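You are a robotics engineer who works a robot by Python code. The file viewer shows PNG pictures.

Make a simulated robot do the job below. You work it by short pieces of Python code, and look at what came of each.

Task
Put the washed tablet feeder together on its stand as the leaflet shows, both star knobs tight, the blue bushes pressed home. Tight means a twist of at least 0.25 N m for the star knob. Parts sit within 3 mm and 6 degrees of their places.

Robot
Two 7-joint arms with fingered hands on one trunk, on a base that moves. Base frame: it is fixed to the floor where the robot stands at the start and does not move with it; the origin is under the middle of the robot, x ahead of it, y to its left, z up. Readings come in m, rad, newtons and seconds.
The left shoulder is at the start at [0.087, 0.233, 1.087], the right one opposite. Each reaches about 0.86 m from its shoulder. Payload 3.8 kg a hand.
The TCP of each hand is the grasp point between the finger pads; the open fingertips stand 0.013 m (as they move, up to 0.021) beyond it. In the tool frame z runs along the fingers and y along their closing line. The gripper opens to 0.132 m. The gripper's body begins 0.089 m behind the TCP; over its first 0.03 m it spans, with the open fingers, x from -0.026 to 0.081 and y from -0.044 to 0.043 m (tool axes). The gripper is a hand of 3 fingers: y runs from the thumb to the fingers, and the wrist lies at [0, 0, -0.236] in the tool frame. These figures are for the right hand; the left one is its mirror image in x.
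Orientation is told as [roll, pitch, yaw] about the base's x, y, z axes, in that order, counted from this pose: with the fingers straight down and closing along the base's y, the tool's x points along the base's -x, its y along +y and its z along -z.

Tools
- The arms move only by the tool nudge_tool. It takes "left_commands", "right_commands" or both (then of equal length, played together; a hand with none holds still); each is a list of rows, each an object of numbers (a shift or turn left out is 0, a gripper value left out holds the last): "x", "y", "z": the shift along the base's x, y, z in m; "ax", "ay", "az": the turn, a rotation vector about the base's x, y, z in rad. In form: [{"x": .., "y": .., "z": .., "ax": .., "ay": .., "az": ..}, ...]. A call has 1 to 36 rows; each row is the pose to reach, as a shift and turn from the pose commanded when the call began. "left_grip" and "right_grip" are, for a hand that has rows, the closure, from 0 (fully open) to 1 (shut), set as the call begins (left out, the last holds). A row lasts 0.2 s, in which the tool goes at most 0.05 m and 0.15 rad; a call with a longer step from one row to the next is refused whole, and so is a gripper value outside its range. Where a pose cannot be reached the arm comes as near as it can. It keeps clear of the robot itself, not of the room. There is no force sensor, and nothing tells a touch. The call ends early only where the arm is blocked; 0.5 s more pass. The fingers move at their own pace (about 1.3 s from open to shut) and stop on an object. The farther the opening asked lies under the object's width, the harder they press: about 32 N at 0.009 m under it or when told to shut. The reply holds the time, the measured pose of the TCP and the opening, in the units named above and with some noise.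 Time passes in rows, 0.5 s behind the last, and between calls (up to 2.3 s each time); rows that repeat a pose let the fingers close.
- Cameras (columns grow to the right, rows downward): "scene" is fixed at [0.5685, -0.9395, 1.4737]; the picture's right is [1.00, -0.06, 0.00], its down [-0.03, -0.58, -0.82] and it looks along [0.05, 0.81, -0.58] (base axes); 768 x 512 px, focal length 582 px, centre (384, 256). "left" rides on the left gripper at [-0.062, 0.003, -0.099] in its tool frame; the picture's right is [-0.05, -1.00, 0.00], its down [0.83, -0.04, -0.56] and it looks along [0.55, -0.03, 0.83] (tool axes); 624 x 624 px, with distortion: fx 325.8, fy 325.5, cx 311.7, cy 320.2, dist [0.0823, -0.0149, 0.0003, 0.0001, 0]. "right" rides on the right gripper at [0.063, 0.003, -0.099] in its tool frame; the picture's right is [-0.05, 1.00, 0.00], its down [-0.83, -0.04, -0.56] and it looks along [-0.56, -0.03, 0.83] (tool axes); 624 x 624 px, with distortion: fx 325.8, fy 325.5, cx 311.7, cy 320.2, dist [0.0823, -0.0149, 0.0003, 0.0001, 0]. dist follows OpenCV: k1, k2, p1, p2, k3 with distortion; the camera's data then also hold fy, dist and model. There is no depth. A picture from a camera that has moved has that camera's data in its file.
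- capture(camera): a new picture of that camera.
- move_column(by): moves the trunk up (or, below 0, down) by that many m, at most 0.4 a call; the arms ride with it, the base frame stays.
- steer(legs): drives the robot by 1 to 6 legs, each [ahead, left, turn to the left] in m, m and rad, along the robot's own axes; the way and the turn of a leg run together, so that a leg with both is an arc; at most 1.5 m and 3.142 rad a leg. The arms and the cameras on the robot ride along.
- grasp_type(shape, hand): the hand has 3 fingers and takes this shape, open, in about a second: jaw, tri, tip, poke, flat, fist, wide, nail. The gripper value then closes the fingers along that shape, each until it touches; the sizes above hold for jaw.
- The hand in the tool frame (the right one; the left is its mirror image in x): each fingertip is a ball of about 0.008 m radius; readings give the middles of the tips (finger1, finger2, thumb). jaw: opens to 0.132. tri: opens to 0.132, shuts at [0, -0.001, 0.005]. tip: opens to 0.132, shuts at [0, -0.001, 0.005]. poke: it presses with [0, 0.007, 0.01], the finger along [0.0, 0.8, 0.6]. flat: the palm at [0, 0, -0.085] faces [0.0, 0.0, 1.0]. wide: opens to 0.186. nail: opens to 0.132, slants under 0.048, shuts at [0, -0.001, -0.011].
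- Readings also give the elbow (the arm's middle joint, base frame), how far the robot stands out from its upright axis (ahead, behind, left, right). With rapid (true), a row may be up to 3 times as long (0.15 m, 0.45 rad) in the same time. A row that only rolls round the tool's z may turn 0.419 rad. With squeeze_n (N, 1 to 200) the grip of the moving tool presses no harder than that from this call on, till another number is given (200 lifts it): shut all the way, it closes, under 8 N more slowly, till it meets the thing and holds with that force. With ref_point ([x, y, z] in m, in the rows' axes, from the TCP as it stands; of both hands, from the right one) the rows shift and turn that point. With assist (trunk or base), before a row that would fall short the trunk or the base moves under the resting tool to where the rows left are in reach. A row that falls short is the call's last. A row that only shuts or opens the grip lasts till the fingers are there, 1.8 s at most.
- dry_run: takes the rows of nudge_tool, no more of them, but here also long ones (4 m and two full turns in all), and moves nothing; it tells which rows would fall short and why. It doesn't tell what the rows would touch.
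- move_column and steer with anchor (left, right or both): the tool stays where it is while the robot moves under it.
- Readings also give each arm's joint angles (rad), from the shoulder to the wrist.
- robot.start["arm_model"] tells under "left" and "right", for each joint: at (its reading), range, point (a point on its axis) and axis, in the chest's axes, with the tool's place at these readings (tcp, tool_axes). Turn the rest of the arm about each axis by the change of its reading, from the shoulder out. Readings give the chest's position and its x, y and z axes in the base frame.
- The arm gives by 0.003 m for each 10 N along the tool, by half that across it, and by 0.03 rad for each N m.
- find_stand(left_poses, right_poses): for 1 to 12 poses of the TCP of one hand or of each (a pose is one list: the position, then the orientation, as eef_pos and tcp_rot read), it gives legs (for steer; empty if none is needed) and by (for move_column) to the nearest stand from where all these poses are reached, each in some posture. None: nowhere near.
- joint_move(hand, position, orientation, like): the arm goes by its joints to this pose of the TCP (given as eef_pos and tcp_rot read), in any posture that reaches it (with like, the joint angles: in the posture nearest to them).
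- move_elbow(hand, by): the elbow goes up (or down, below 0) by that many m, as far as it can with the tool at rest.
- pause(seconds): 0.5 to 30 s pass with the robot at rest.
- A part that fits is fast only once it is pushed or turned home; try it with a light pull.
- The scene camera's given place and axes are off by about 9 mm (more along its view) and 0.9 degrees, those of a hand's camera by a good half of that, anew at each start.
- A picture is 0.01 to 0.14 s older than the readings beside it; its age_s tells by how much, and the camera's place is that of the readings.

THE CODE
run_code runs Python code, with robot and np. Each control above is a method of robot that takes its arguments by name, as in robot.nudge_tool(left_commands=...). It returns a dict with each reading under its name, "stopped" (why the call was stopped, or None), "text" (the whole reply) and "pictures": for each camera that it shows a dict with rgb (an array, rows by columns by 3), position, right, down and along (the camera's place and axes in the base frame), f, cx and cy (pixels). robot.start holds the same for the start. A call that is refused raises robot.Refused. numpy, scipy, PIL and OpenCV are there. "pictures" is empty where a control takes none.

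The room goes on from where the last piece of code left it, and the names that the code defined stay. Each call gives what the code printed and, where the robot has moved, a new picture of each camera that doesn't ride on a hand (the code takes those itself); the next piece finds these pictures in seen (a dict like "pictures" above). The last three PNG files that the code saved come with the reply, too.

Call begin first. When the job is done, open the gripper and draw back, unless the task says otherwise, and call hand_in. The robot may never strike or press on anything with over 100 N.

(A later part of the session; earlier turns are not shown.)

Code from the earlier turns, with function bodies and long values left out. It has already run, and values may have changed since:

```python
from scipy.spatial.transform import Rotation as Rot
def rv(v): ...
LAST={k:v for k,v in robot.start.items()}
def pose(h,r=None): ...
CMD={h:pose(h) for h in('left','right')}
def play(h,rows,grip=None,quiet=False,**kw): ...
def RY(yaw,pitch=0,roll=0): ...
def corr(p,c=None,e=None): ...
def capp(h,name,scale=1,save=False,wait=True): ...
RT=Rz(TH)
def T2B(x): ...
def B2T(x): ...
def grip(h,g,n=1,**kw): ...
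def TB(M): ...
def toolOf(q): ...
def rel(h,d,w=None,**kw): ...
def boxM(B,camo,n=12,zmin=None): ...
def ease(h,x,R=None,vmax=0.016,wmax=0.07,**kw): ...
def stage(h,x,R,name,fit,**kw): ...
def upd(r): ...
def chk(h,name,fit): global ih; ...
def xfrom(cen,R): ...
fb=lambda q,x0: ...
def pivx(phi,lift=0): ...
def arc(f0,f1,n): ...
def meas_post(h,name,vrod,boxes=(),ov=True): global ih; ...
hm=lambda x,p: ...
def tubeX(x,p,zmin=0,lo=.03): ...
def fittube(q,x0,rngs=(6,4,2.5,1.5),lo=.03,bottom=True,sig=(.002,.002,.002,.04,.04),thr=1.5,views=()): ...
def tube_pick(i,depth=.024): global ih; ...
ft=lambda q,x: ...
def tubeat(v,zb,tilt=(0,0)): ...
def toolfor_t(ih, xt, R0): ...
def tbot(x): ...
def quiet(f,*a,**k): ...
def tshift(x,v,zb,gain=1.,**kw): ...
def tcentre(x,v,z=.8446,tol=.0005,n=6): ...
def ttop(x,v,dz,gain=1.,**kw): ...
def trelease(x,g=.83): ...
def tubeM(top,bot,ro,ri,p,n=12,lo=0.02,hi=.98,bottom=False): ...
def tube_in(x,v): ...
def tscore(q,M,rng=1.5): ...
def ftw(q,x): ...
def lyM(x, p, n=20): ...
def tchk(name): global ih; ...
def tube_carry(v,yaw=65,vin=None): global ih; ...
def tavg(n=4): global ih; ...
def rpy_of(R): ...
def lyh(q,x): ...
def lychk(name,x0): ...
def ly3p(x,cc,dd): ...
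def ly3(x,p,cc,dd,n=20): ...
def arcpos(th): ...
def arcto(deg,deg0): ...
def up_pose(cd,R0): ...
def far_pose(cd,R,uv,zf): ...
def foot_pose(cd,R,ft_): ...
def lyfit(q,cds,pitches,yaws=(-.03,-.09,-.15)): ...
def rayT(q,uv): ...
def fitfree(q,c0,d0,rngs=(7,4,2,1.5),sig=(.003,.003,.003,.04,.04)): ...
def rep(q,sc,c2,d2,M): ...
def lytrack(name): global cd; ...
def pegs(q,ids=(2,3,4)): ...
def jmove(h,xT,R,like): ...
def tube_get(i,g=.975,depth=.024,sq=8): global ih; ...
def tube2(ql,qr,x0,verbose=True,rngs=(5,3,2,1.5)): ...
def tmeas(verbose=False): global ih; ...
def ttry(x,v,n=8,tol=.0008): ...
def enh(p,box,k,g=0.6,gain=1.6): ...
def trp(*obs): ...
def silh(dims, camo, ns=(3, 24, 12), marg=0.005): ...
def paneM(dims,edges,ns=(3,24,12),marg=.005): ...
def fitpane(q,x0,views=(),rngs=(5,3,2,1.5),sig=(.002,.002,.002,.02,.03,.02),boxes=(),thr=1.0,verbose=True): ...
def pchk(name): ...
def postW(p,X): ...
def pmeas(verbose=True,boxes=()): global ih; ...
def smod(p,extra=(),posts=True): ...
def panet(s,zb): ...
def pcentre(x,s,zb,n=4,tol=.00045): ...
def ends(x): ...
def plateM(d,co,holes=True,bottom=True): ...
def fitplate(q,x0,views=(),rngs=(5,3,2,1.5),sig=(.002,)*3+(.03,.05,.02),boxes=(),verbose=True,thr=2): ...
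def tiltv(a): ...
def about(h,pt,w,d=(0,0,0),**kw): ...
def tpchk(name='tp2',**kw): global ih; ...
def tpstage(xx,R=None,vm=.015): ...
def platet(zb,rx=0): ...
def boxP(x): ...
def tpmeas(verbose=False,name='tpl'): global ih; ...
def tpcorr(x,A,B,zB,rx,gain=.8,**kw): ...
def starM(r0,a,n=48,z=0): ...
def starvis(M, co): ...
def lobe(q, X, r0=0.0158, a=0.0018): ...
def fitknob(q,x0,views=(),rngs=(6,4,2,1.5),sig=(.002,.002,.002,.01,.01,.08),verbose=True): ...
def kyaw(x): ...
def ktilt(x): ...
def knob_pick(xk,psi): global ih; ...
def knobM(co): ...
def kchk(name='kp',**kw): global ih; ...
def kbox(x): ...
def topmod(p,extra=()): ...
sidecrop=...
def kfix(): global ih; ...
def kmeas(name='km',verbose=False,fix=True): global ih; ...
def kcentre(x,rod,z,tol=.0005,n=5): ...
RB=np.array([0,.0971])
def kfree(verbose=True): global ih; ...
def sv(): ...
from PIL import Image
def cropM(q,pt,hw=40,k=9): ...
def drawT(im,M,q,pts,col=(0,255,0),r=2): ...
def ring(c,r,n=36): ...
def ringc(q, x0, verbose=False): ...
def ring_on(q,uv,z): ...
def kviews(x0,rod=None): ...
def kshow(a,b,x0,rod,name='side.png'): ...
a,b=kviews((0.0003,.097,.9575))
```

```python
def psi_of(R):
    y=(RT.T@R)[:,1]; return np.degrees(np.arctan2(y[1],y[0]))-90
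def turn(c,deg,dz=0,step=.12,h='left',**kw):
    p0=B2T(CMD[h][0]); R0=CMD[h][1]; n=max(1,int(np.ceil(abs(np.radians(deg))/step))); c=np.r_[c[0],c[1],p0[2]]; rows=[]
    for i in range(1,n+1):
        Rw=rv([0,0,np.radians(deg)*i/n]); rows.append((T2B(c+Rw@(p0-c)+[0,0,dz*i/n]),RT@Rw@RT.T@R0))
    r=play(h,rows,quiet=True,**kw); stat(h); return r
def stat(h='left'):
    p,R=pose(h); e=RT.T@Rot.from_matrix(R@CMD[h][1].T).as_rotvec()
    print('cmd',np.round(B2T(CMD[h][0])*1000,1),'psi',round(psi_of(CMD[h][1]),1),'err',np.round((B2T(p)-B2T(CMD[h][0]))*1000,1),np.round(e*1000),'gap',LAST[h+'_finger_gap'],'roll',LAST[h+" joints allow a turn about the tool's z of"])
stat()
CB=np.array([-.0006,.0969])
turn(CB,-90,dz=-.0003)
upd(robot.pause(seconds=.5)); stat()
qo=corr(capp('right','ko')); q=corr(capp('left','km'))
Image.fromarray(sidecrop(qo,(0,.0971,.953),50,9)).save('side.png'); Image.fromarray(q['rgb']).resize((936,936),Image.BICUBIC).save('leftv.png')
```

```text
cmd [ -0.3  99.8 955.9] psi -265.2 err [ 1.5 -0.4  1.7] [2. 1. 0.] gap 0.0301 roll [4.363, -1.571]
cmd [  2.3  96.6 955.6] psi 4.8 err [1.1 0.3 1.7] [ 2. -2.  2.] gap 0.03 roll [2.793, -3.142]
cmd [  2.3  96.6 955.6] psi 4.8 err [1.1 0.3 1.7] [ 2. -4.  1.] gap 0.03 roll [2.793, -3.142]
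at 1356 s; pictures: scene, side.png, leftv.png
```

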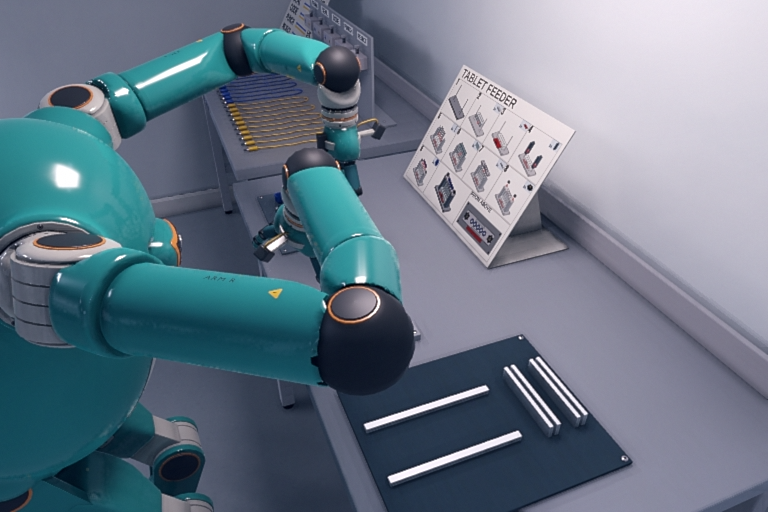

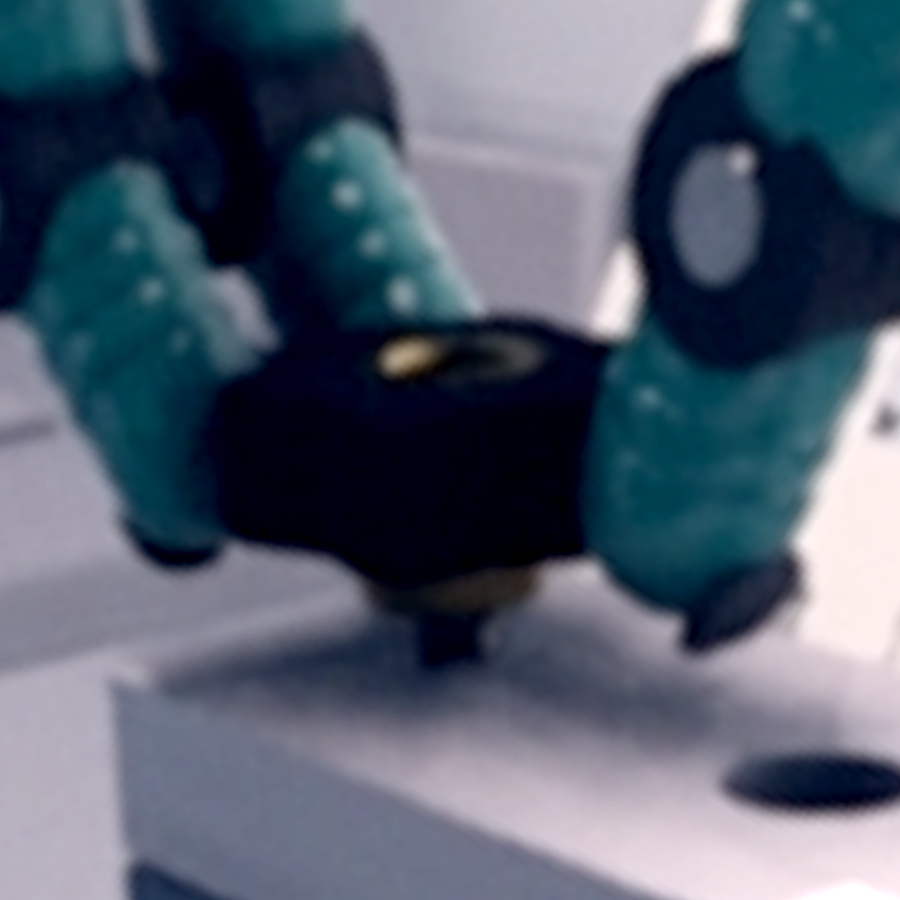

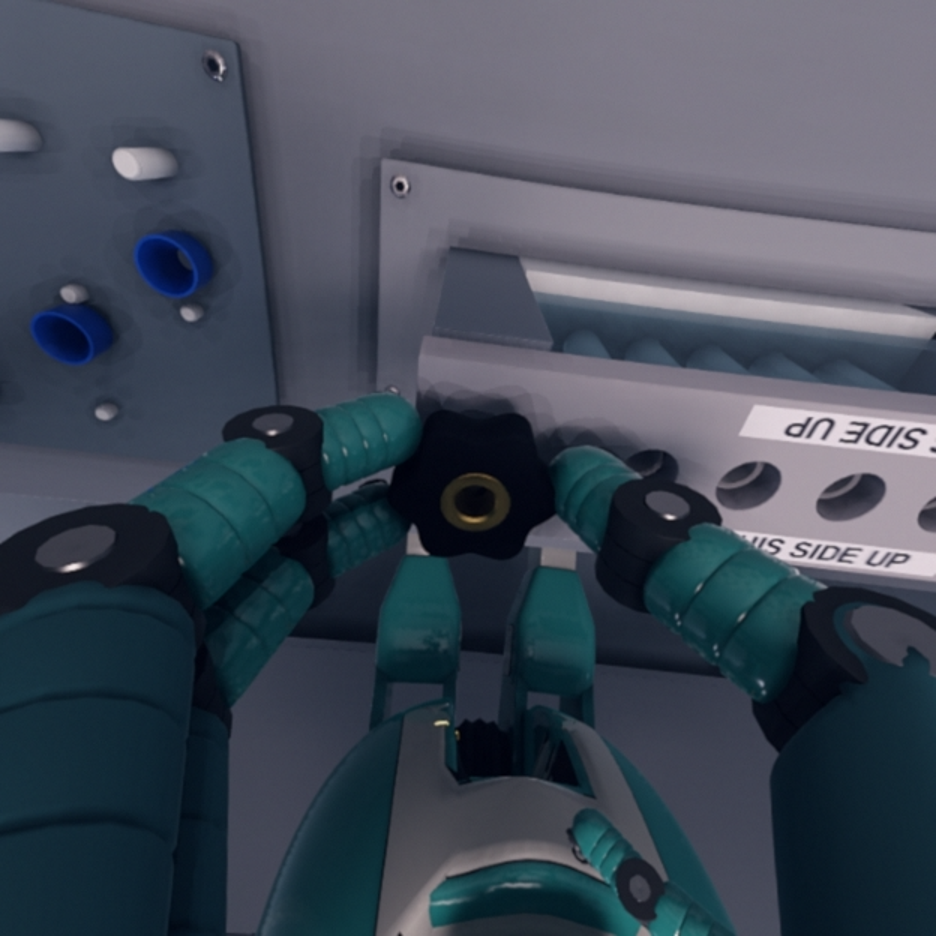

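```python
turn(CB,-70,dz=-.00025)
turn(CB,-70,dz=-.00025)
upd(robot.pause(seconds=.5)); stat()
def look2(rod=RB):
    qo=corr(capp('right','ko')); q=corr(capp('left','km'))
    Image.fromarray(sidecrop(qo,(rod[0],rod[1],.953),50,9)).save('side.png'); Image.fromarray(q['rgb']).resize((936,936),Image.BICUBIC).save('leftv.png'); return q,qo
q,qo=look2()
```

```text
cmd [  0.1  94.1 955.4] psi -65.2 err [0.9 0.5 1.5] [-3.  4. -2.] gap 0.0301 roll [1.571, -4.363]
cmd [ -3.   95.3 955.1] psi -135.2 err [1.8 0.4 0.5] [ 0. -4.  1.] gap 0.0305 roll [0.349, -5.585]
cmd [ -3.   95.3 955.1] psi -135.2 err [1.8 0.4 0.5] [ 0. -4.  1.] gap 0.0305 roll [0.349, -5.585]
at 1363 s; pictures: scene, side.png, leftv.png
```

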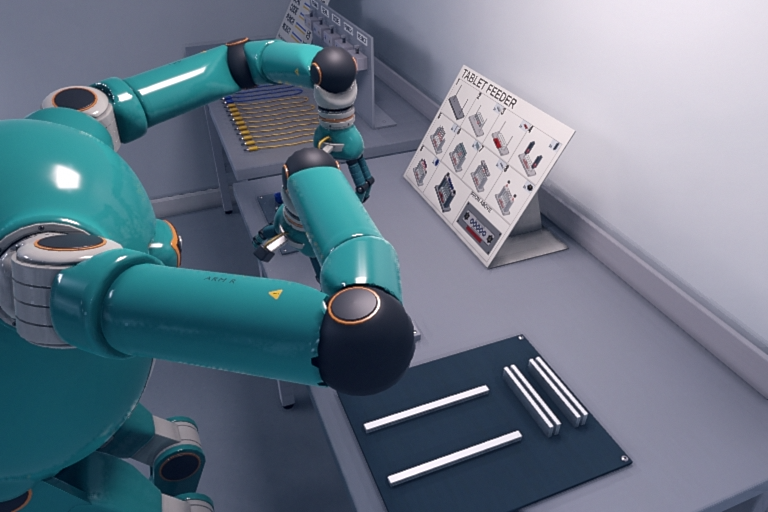

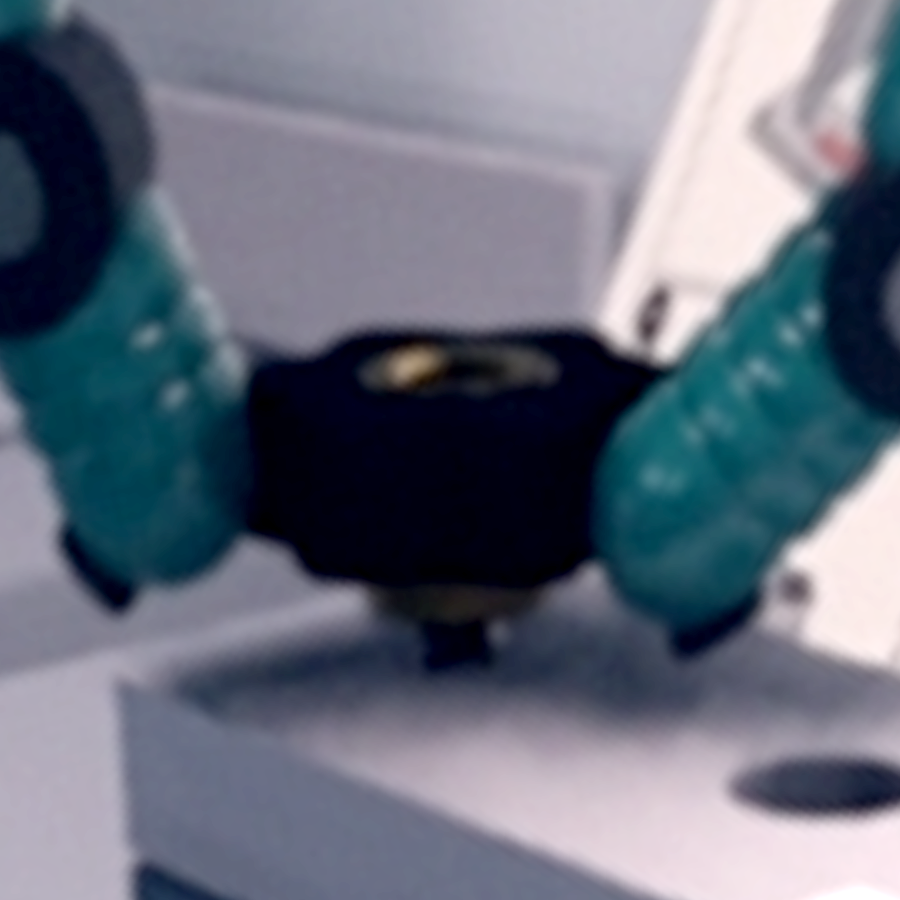

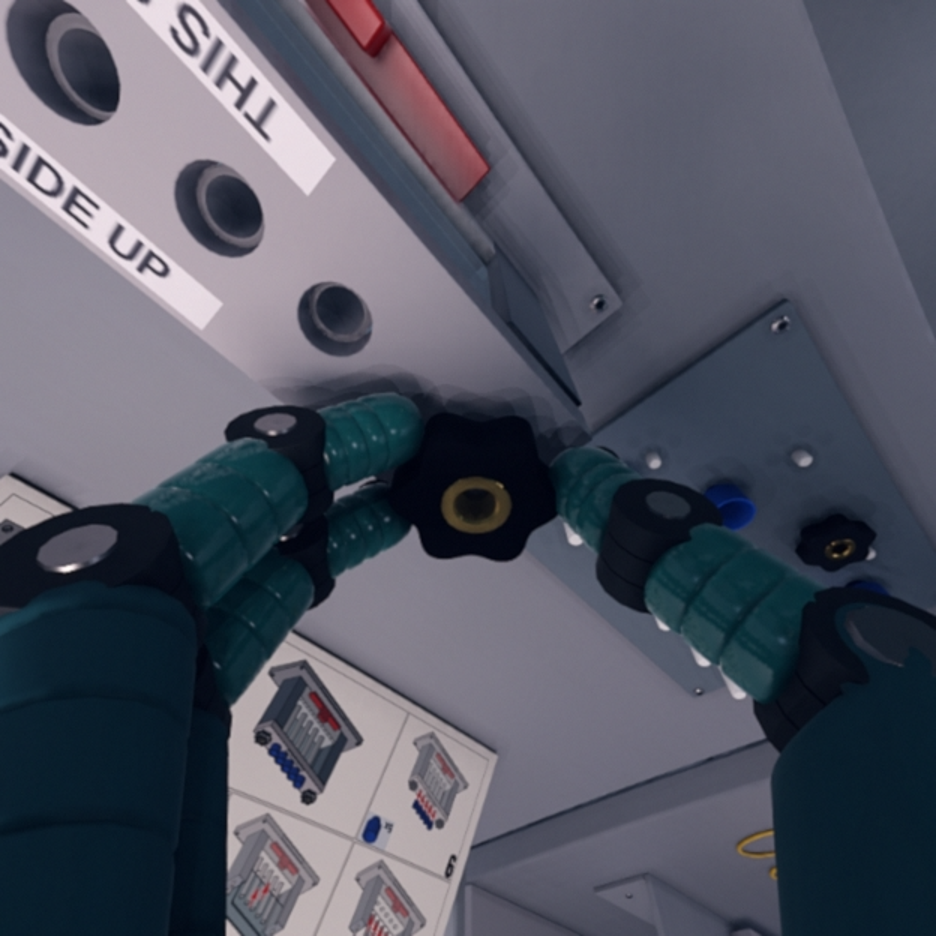

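```python
im0=sidecrop(qo,(0,.0971,.953),50,9)
quiet(rel,'left',(0,0,.003),step=.001); upd(robot.pause(seconds=.5)); stat()
qo=corr(capp('right','ko')); im1=sidecrop(qo,(0,.0971,.953),50,9)
quiet(rel,'left',(0,0,-.0025),step=.001); upd(robot.pause(seconds=.5)); stat()
Image.fromarray(np.hstack([im0[200:800,150:750],im1[200:800,150:750]])).save('side.png')
```

```text
cmd [ -3.   95.3 958.1] psi -135.2 err [ 2.1  0.1 -2. ] [1. 1. 3.] gap 0.0302 roll [0.349, -5.585]
cmd [ -3.   95.3 955.6] psi -135.2 err [ 2.1 -0.   0.1] [-1. -0.  3.] gap 0.0302 roll [0.349, -5.585]
at 1366 s; pictures: scene, side.png
```

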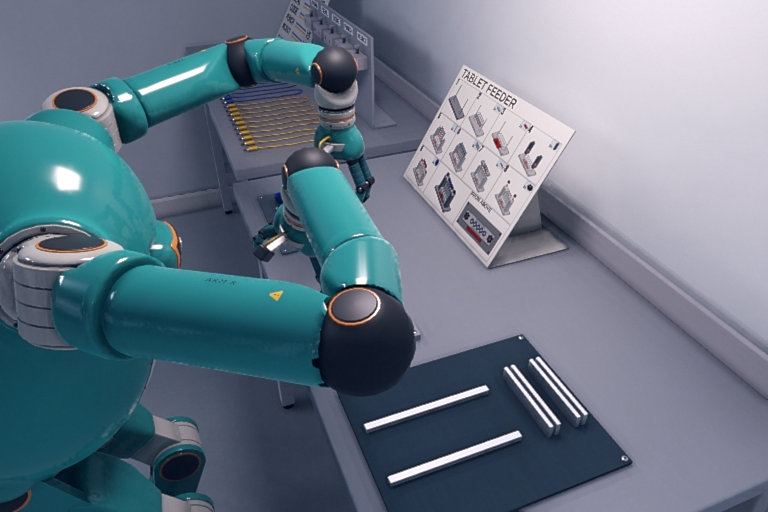

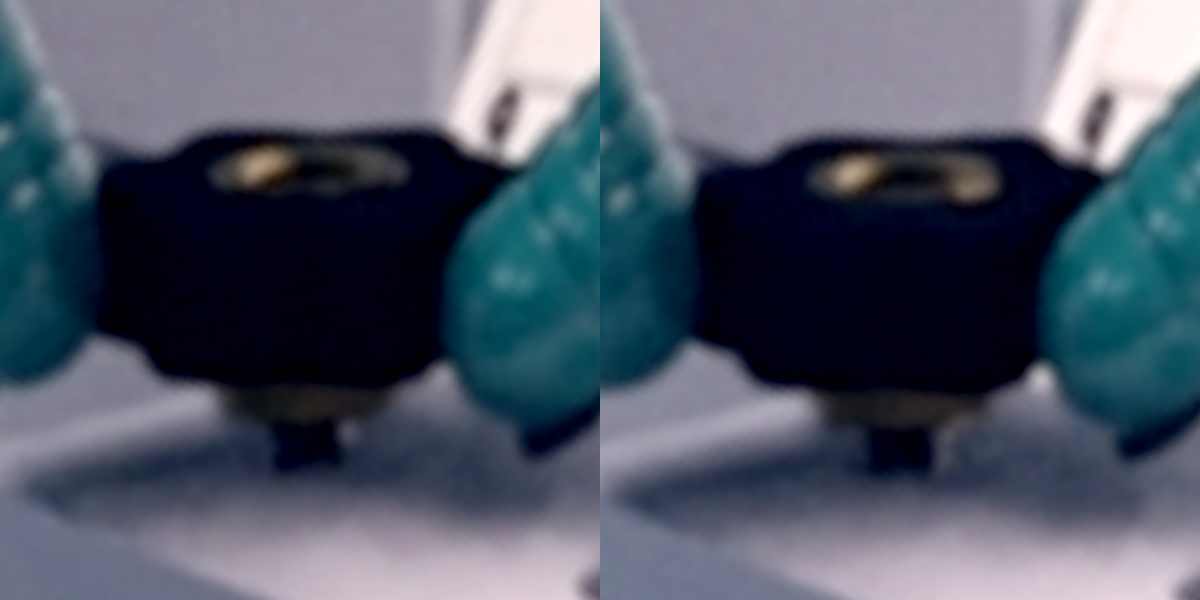

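```python
grip('left',.62,n=3); stat()
quiet(ease,'left',(-.0008,.0969,.9575),RY(-135),vmax=.004); stat()
def roll_to(psi0,psi1,dz=0,step=.3,h='left',**kw):
    p0=B2T(CMD[h][0]); n=max(1,int(np.ceil(abs(np.radians(psi1-psi0))/step)))
    rows=[(T2B(p0+[0,0,dz*i/n]),RY(psi0+(psi1-psi0)*i/n)) for i in range(1,n+1)]
    r=play(h,rows,quiet=True,**kw); stat(h); return r
roll_to(-135,165,step=.3)
upd(robot.pause(seconds=.5)); q,qo=look2(); print(LAST['left_joint angles'])
```

```text
cmd [ -3.   95.3 955.6] psi -135.2 err [ 1.1 -0.8  0.7] [ 0. -2.  4.] gap 0.0505 roll [0.349, -5.585]
cmd [ -0.8  96.9 957.5] psi -135.0 err [ 1.  -0.2 -0.1] [-1. -1. -0.] gap 0.0505 roll [0.349, -5.585]
cmd [ -0.8  96.9 957.5] psi -195.0 err [ 1.2  0.7 -1.1] [ 4. -1.  0.] gap 0.0505 roll [5.585, -0.349]
[2.126, 0.97, -1.388, 1.798, -1.314, 1.55, 2.588]
at 1374 s; pictures: scene, side.png, leftv.png
```

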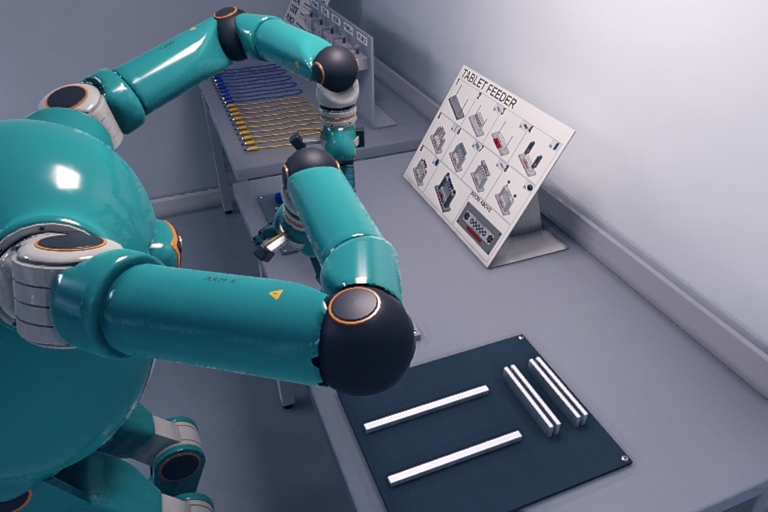

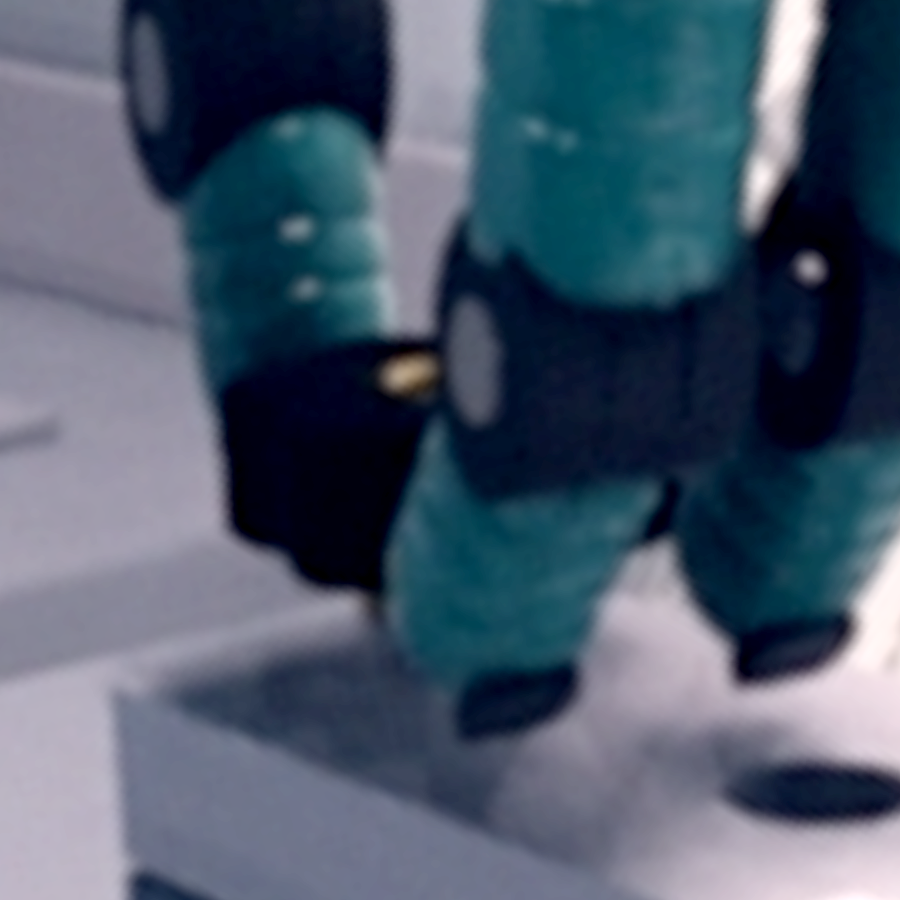

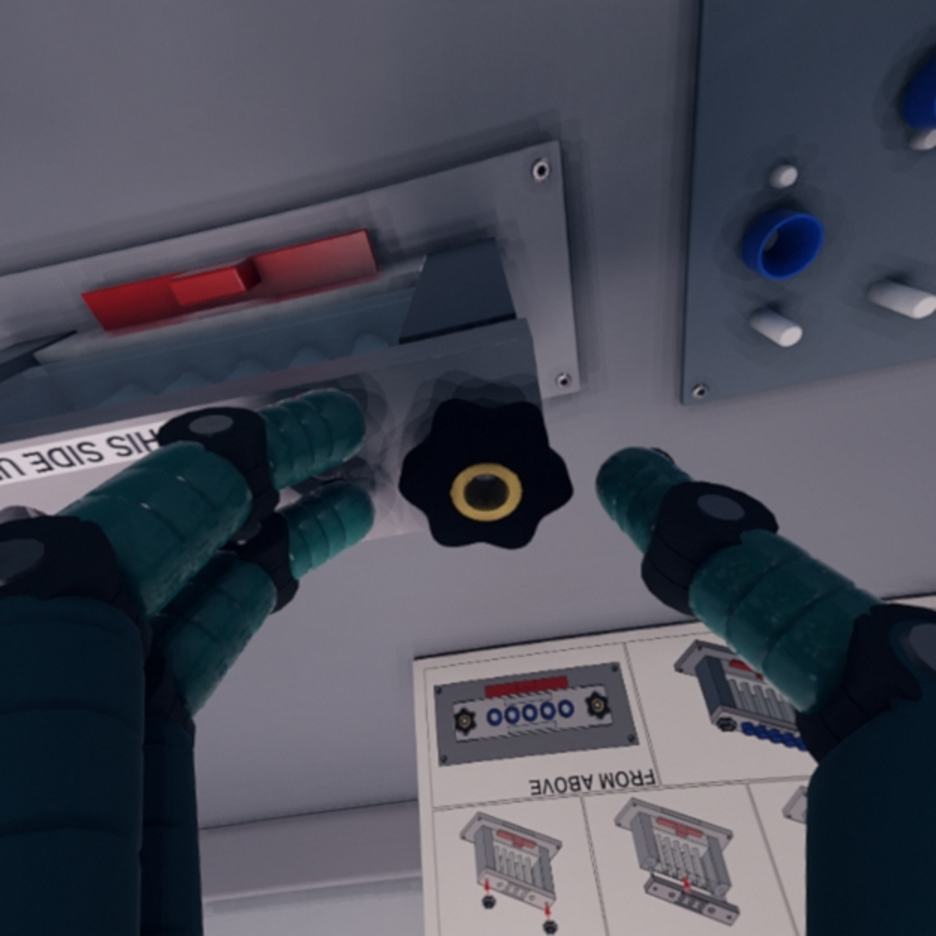

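```python
def kang(q,zt,rod=RB,y0=0):
    x=fitknob(q,np.r_[rod[0],rod[1],zt,0,0,np.radians(y0)],sig=(.002,.002,.002,.003,.003,.15),verbose=False); return x
quiet(rel,'left',(0,0,-.001),step=.001)
grip('left',1,n=3,squeeze_n=22); stat(); print(LAST['left_fingertips'])
roll_to(165,15,dz=-.0005,step=.2); 
roll_to(15,-135,dz=-.0005,step=.2); 
upd(robot.pause(seconds=.5)); q,qo=look2(); stat()
```

```text
cmd [ -0.8  96.9 956.5] psi -195.0 err [ 1.4 -1.3 -0.4] [ 2. -1. -4.] gap 0.0311 roll [5.585, -0.349]
[[-0.0121, 0.0204, 0.0048], [0.0122, 0.0205, 0.0053], [0.0001, -0.0253, 0.005]]
cmd [ -0.8  96.9 956. ] psi 15.0 err [-0.5  0.1  0.4] [-2. -5. -5.] gap 0.0305 roll [2.967, -2.967]
cmd [ -0.8  96.9 955.5] psi -135.0 err [ 3.1  0.5 -0.3] [ 0.  0. -6.] gap 0.0298 roll [0.349, -5.585]
cmd [ -0.8  96.9 955.5] psi -135.0 err [ 3.1  0.5 -0.3] [ 0.  0. -6.] gap 0.0298 roll [0.349, -5.585]
at 1386 s; pictures: scene, side.png, leftv.png
```

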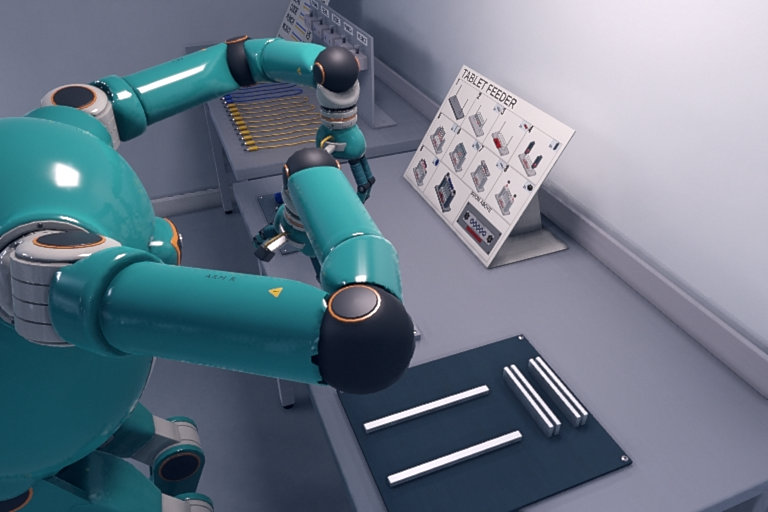

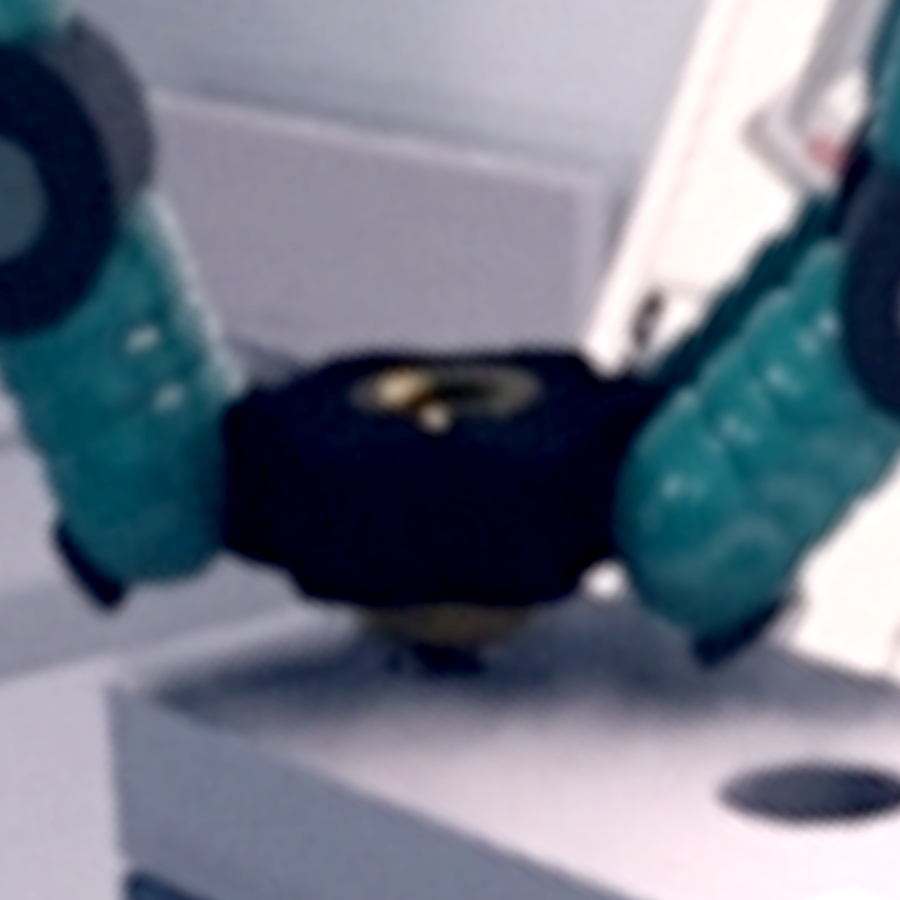

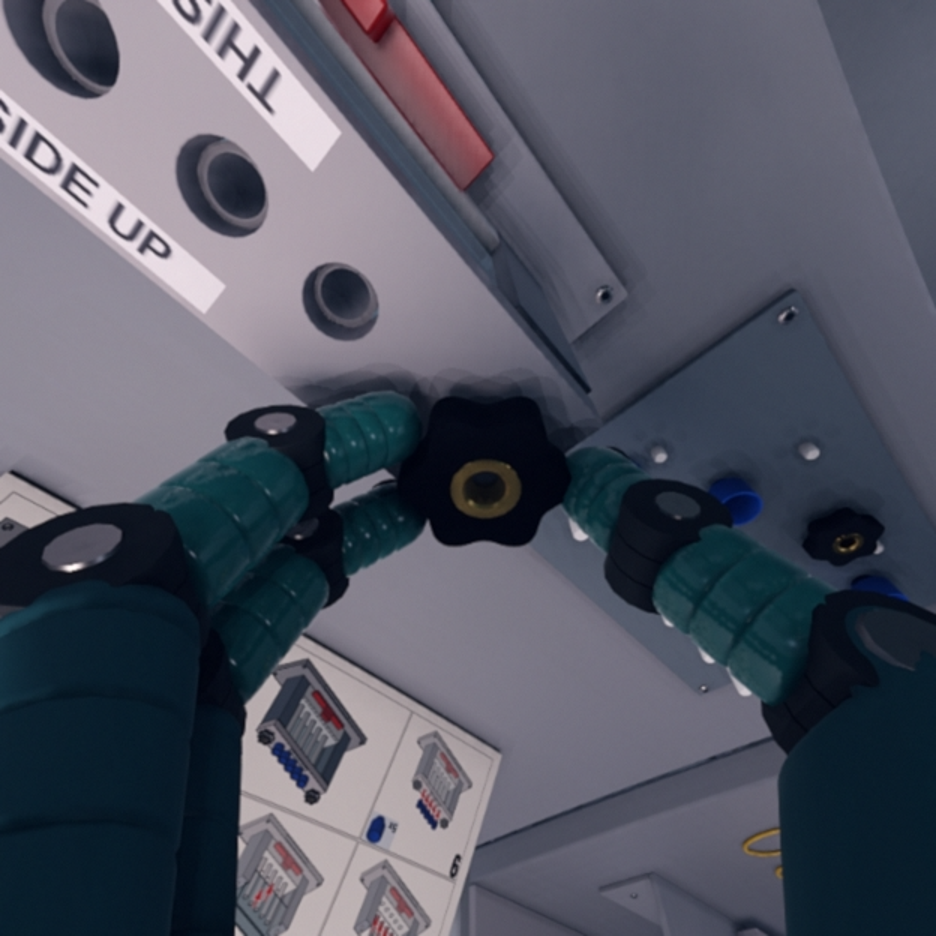

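```python
def back(c,z,psi0=-135,psi1=165):
    grip('left',.62,n=3)
    quiet(ease,'left',(c[0],c[1],z+.001),RY(psi0),vmax=.004)
    roll_to(psi0,psi1,step=.35)
    quiet(rel,'left',(0,0,-.001),step=.001)
back((-.0012,.0969),.9560)
grip('left',1,n=3,squeeze_n=22); stat(); print(LAST['left_fingertips'])
roll_to(165,15,dz=-.0006,step=.2); 
roll_to(15,-135,dz=-.0006,step=.2); 
upd(robot.pause(seconds=.5)); q,qo=look2(); stat()
```

```text
cmd [ -1.2  96.9 957. ] psi -195.0 err [0.7 0.2 1.5] [1. 1. 2.] gap 0.0496 roll [5.585, -0.349]
cmd [ -1.2  96.9 956. ] psi -195.0 err [ 0.9  0.4 -0.1] [ 2. -1. -6.] gap 0.0294 roll [5.585, -0.349]
[[-0.0119, 0.0212, 0.0056], [0.0119, 0.0218, 0.0058], [0.0003, -0.0232, 0.004]]
cmd [ -1.2  96.9 955.4] psi 15.0 err [ 2.6 -0.7 -0.5] [-3. -8.  1.] gap 0.0295 roll [2.967, -2.967]
cmd [ -1.2  96.9 954.8] psi -135.0 err [0.  0.1 0.4] [-4.  4. -2.] gap 0.0294 roll [0.349, -5.585]
cmd [ -1.2  96.9 954.8] psi -135.0 err [0.  0.  0.5] [-3.  4. -2.] gap 0.029 roll [0.349, -5.585]
at 1402 s; pictures: scene, side.png, leftv.png
```

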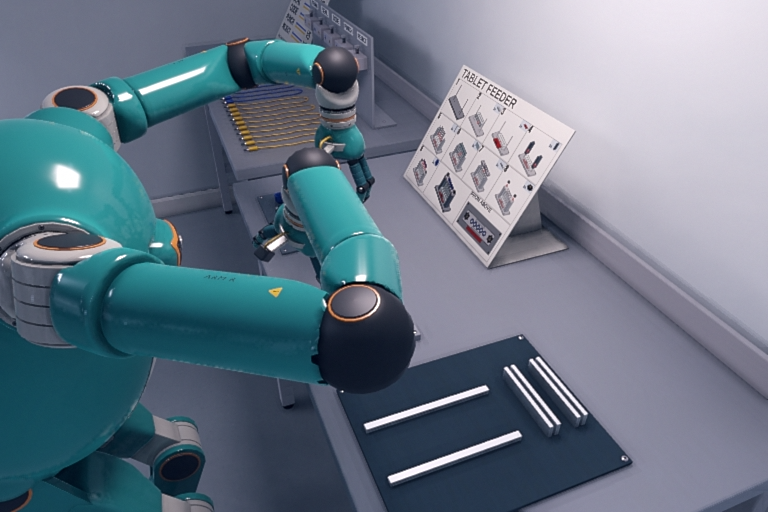

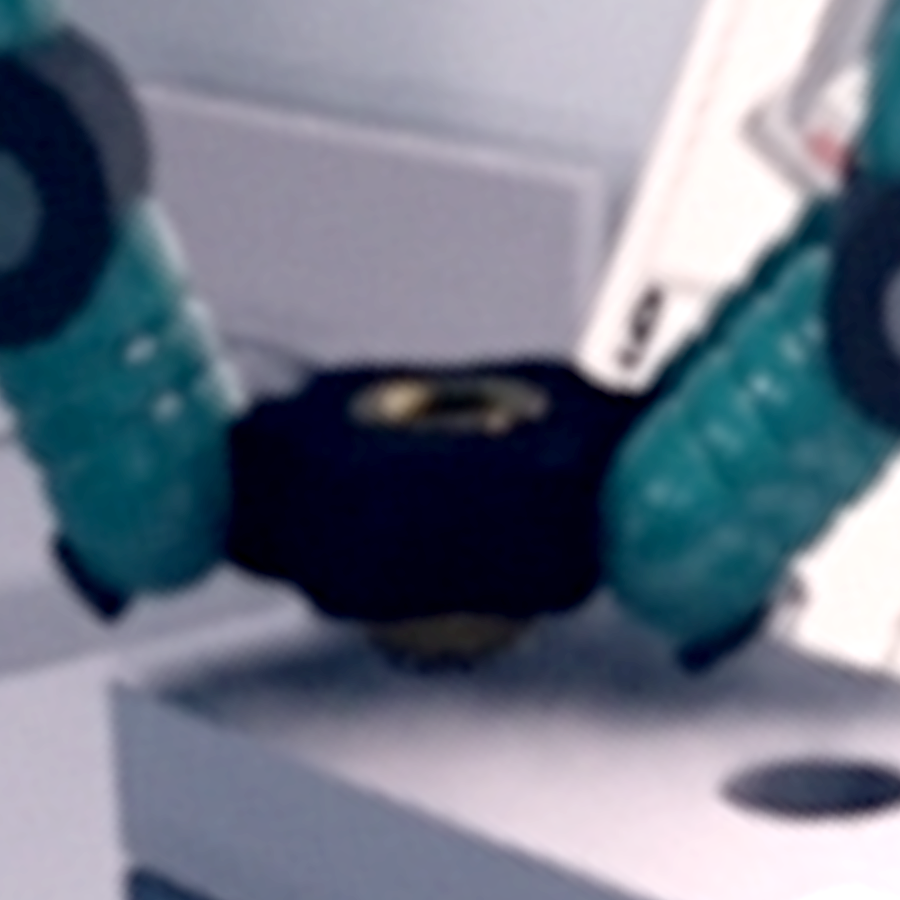

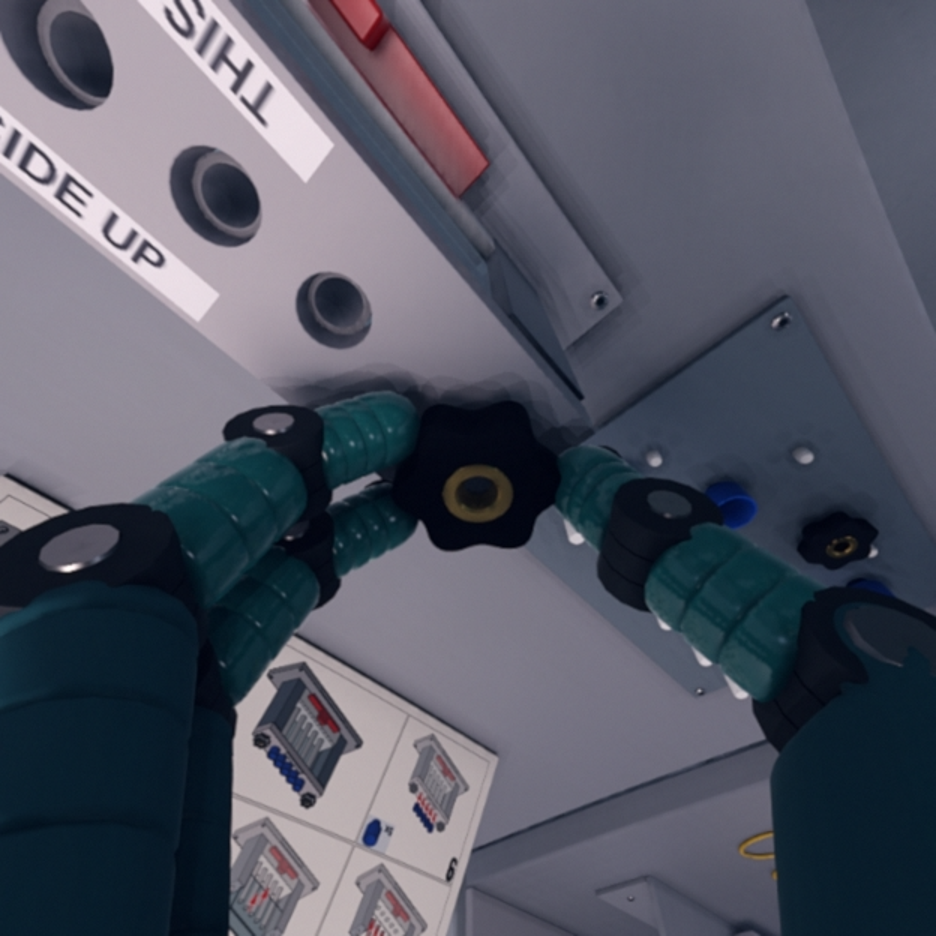

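```python
def krel(zt,rod=RB,prev=0):
    q=corr(capp('left','km',wait=False)); p,R=toolOf(q); ps=psi_of(R)
    x=fitknob(q,np.r_[rod[0],rod[1],zt,0,0,np.radians(ps+90+prev)],sig=(.002,.002,.001,.003,.003,.15),rngs=(7,5,3,2,1.5),verbose=False)
    d=(kyaw(x)-ps-90-prev+30)%60-30+prev; krel.q=q; krel.x=x
    return d,ps,x
def stroke(psi0,psi1,zt,rod,chunk=50,pitch=.00125,lim=8,step=.15):
    d0,ps,x=krel(zt,rod); print('start rel',round(d0,1),np.round(x[:3]*1000,1)); d=d0; p=psi0
    while p>psi1+1e-6:
        pn=max(psi1,p-chunk); quiet(roll_to,p,pn,dz=pitch*(pn-p)/360,step=step); p=pn
        d,ps,x=krel(zt,rod,d); pp,R=pose('left'); e=RT.T@Rot.from_matrix(R@CMD['left'][1].T).as_rotvec()
        print(p,'rel',round(d,1),'yawerr',round(e[2]*1000,1),'perr',np.round((B2T(pp)-B2T(CMD['left'][0]))*1000,1),'gap',LAST['left_finger_gap'],np.round(x[:3]*1000,1))
        if abs(d-d0)>lim or e[2]>.018: break
    return p
back((-.0012,.0969),.9552)
grip('left',1,n=3,squeeze_n=25); stat(); print(LAST['left_fingertips'])
PSI=stroke(165,-135,.956,RB)
q,qo=look2(); stat()
```

```text
cmd [ -1.2  96.9 956.2] psi -195.0 err [1.1 0.2 1.6] [-1.  0. -2.] gap 0.0497 roll [5.585, -0.349]
cmd [ -1.2  96.9 955.2] psi -195.0 err [ 2.3  1.1 -0.6] [-1.  0. -2.] gap 0.03 roll [5.585, -0.349]
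[[-0.0123, 0.0217, 0.0051], [0.0117, 0.0209, 0.0044], [0.0, -0.0231, 0.0035]]
start rel 7.1 [ -0.9  97.1 957.7]
115 rel 8.1 yawerr 2.5 perr [ 2.   1.  -1.6] gap 0.0296 [ -0.6  97.8 956.8]
65 rel 8.7 yawerr 2.2 perr [ 2.3 -0.6 -1.3] gap 0.0295 [ -0.3  98.  957.7]
15 rel 8.9 yawerr -0.1 perr [ 1.8 -0.8 -1.2] gap 0.0295 [  1.   97.8 957.7]
-35 rel 8.9 yawerr -3.5 perr [ 0.3 -0.8 -0.5] gap 0.0295 [  0.8  96.5 958.1]
-85 rel 9.2 yawerr -5.8 perr [ 0.6  0.4 -0.6] gap 0.0298 [  0.3  96.1 957. ]
-135 rel 9.4 yawerr 0.9 perr [ 1.1  0.8 -0.3] gap 0.0298 [ -1.   96.  956.9]
cmd [ -1.2  96.9 954.2] psi -135.0 err [ 1.1  0.8 -0.2] [-1.  1.  1.] gap 0.0298 roll [0.349, -5.585]
at 1422 s; pictures: scene, side.png, leftv.png
```

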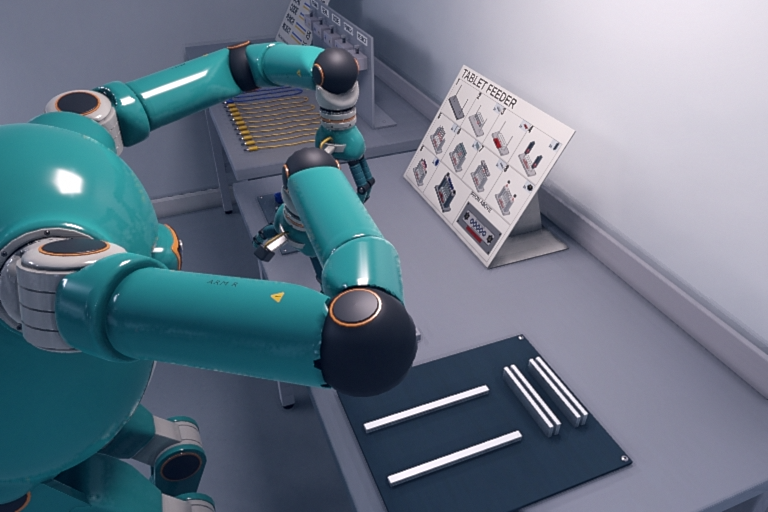

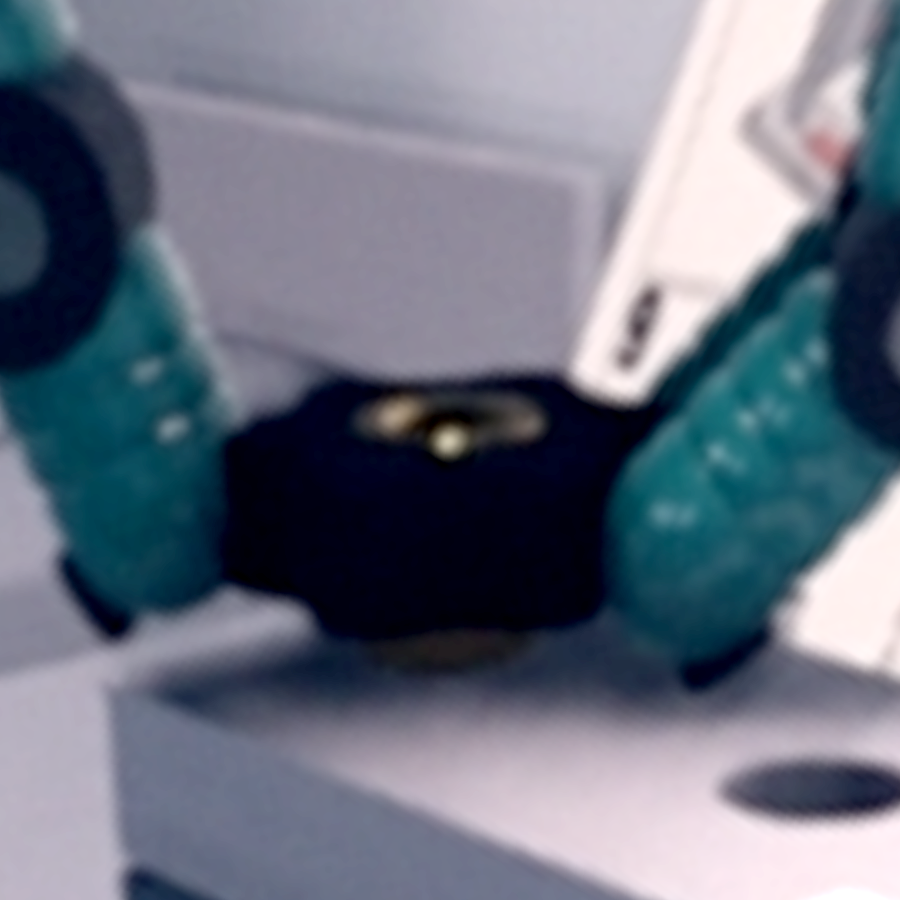

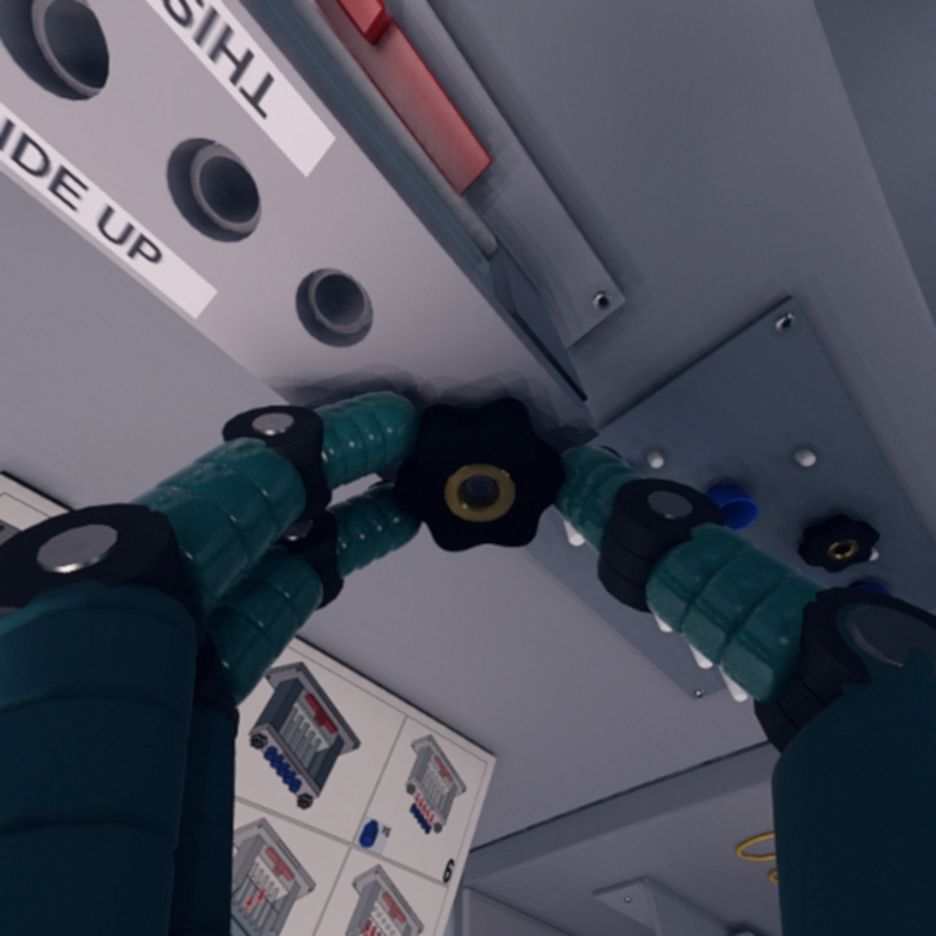

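```python
back((-.0012,.0969),.9548,psi1=172)
grip('left',1,n=3,squeeze_n=25); stat(); print(LAST['left_fingertips'])
PSI=stroke(172,-140,.955,RB,chunk=39)
q,qo=look2(); stat()
```

```text
cmd [ -1.2  96.9 955.8] psi -188.0 err [ 1.3 -0.3 -1. ] [-1.  2.  2.] gap 0.0495 roll [5.76, -0.349]
cmd [ -1.2  96.9 954.8] psi -188.0 err [ 0.4 -0.7 -2. ] [-1.  2. -3.] gap 0.0303 roll [5.76, -0.349]
[[-0.0124, 0.019, 0.0056], [0.0128, 0.0195, 0.0054], [-0.0003, -0.0265, 0.0034]]
start rel 2.1 [ -0.5  97.2 957. ]
133 rel 5.8 yawerr -4.6 perr [ 1.3 -1.  -0.2] gap 0.0296 [ -0.7  97.6 957.2]
94 rel 5.3 yawerr 1.1 perr [ 2.1  1.2 -1. ] gap 0.0295 [  0.3  97.8 956.4]
55 rel 6.3 yawerr 0.7 perr [ 2.6  1.5 -1.1] gap 0.0295 [  1.1  98.7 956.8]
16 rel 6.5 yawerr 1.4 perr [ 2.4  1.7 -0.3] gap 0.0295 [  1.1  97.7 956.9]
-23 rel 6.2 yawerr -5.9 perr [ 1.5  1.2 -0.4] gap 0.0293 [  0.6  96.7 956.9]
-62 rel 6.5 yawerr -3.2 perr [2.3 0.2 0.2] gap 0.0293 [  0.3  96.  957. ]
-101 rel 7.1 yawerr -7.6 perr [ 2.4  0.3 -0.5] gap 0.0296 [ -0.1  96.4 956.4]
-140 rel 7.2 yawerr 0.1 perr [ 1.9  0.2 -0.4] gap 0.0296 [ -0.9  96.8 956.1]
cmd [ -1.2  96.9 953.7] psi -140.0 err [ 1.9  0.2 -0.4] [-4.  3.  0.] gap 0.0296 roll [0.175, -5.76]
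at 1442 s; pictures: scene, side.png, leftv.png
```

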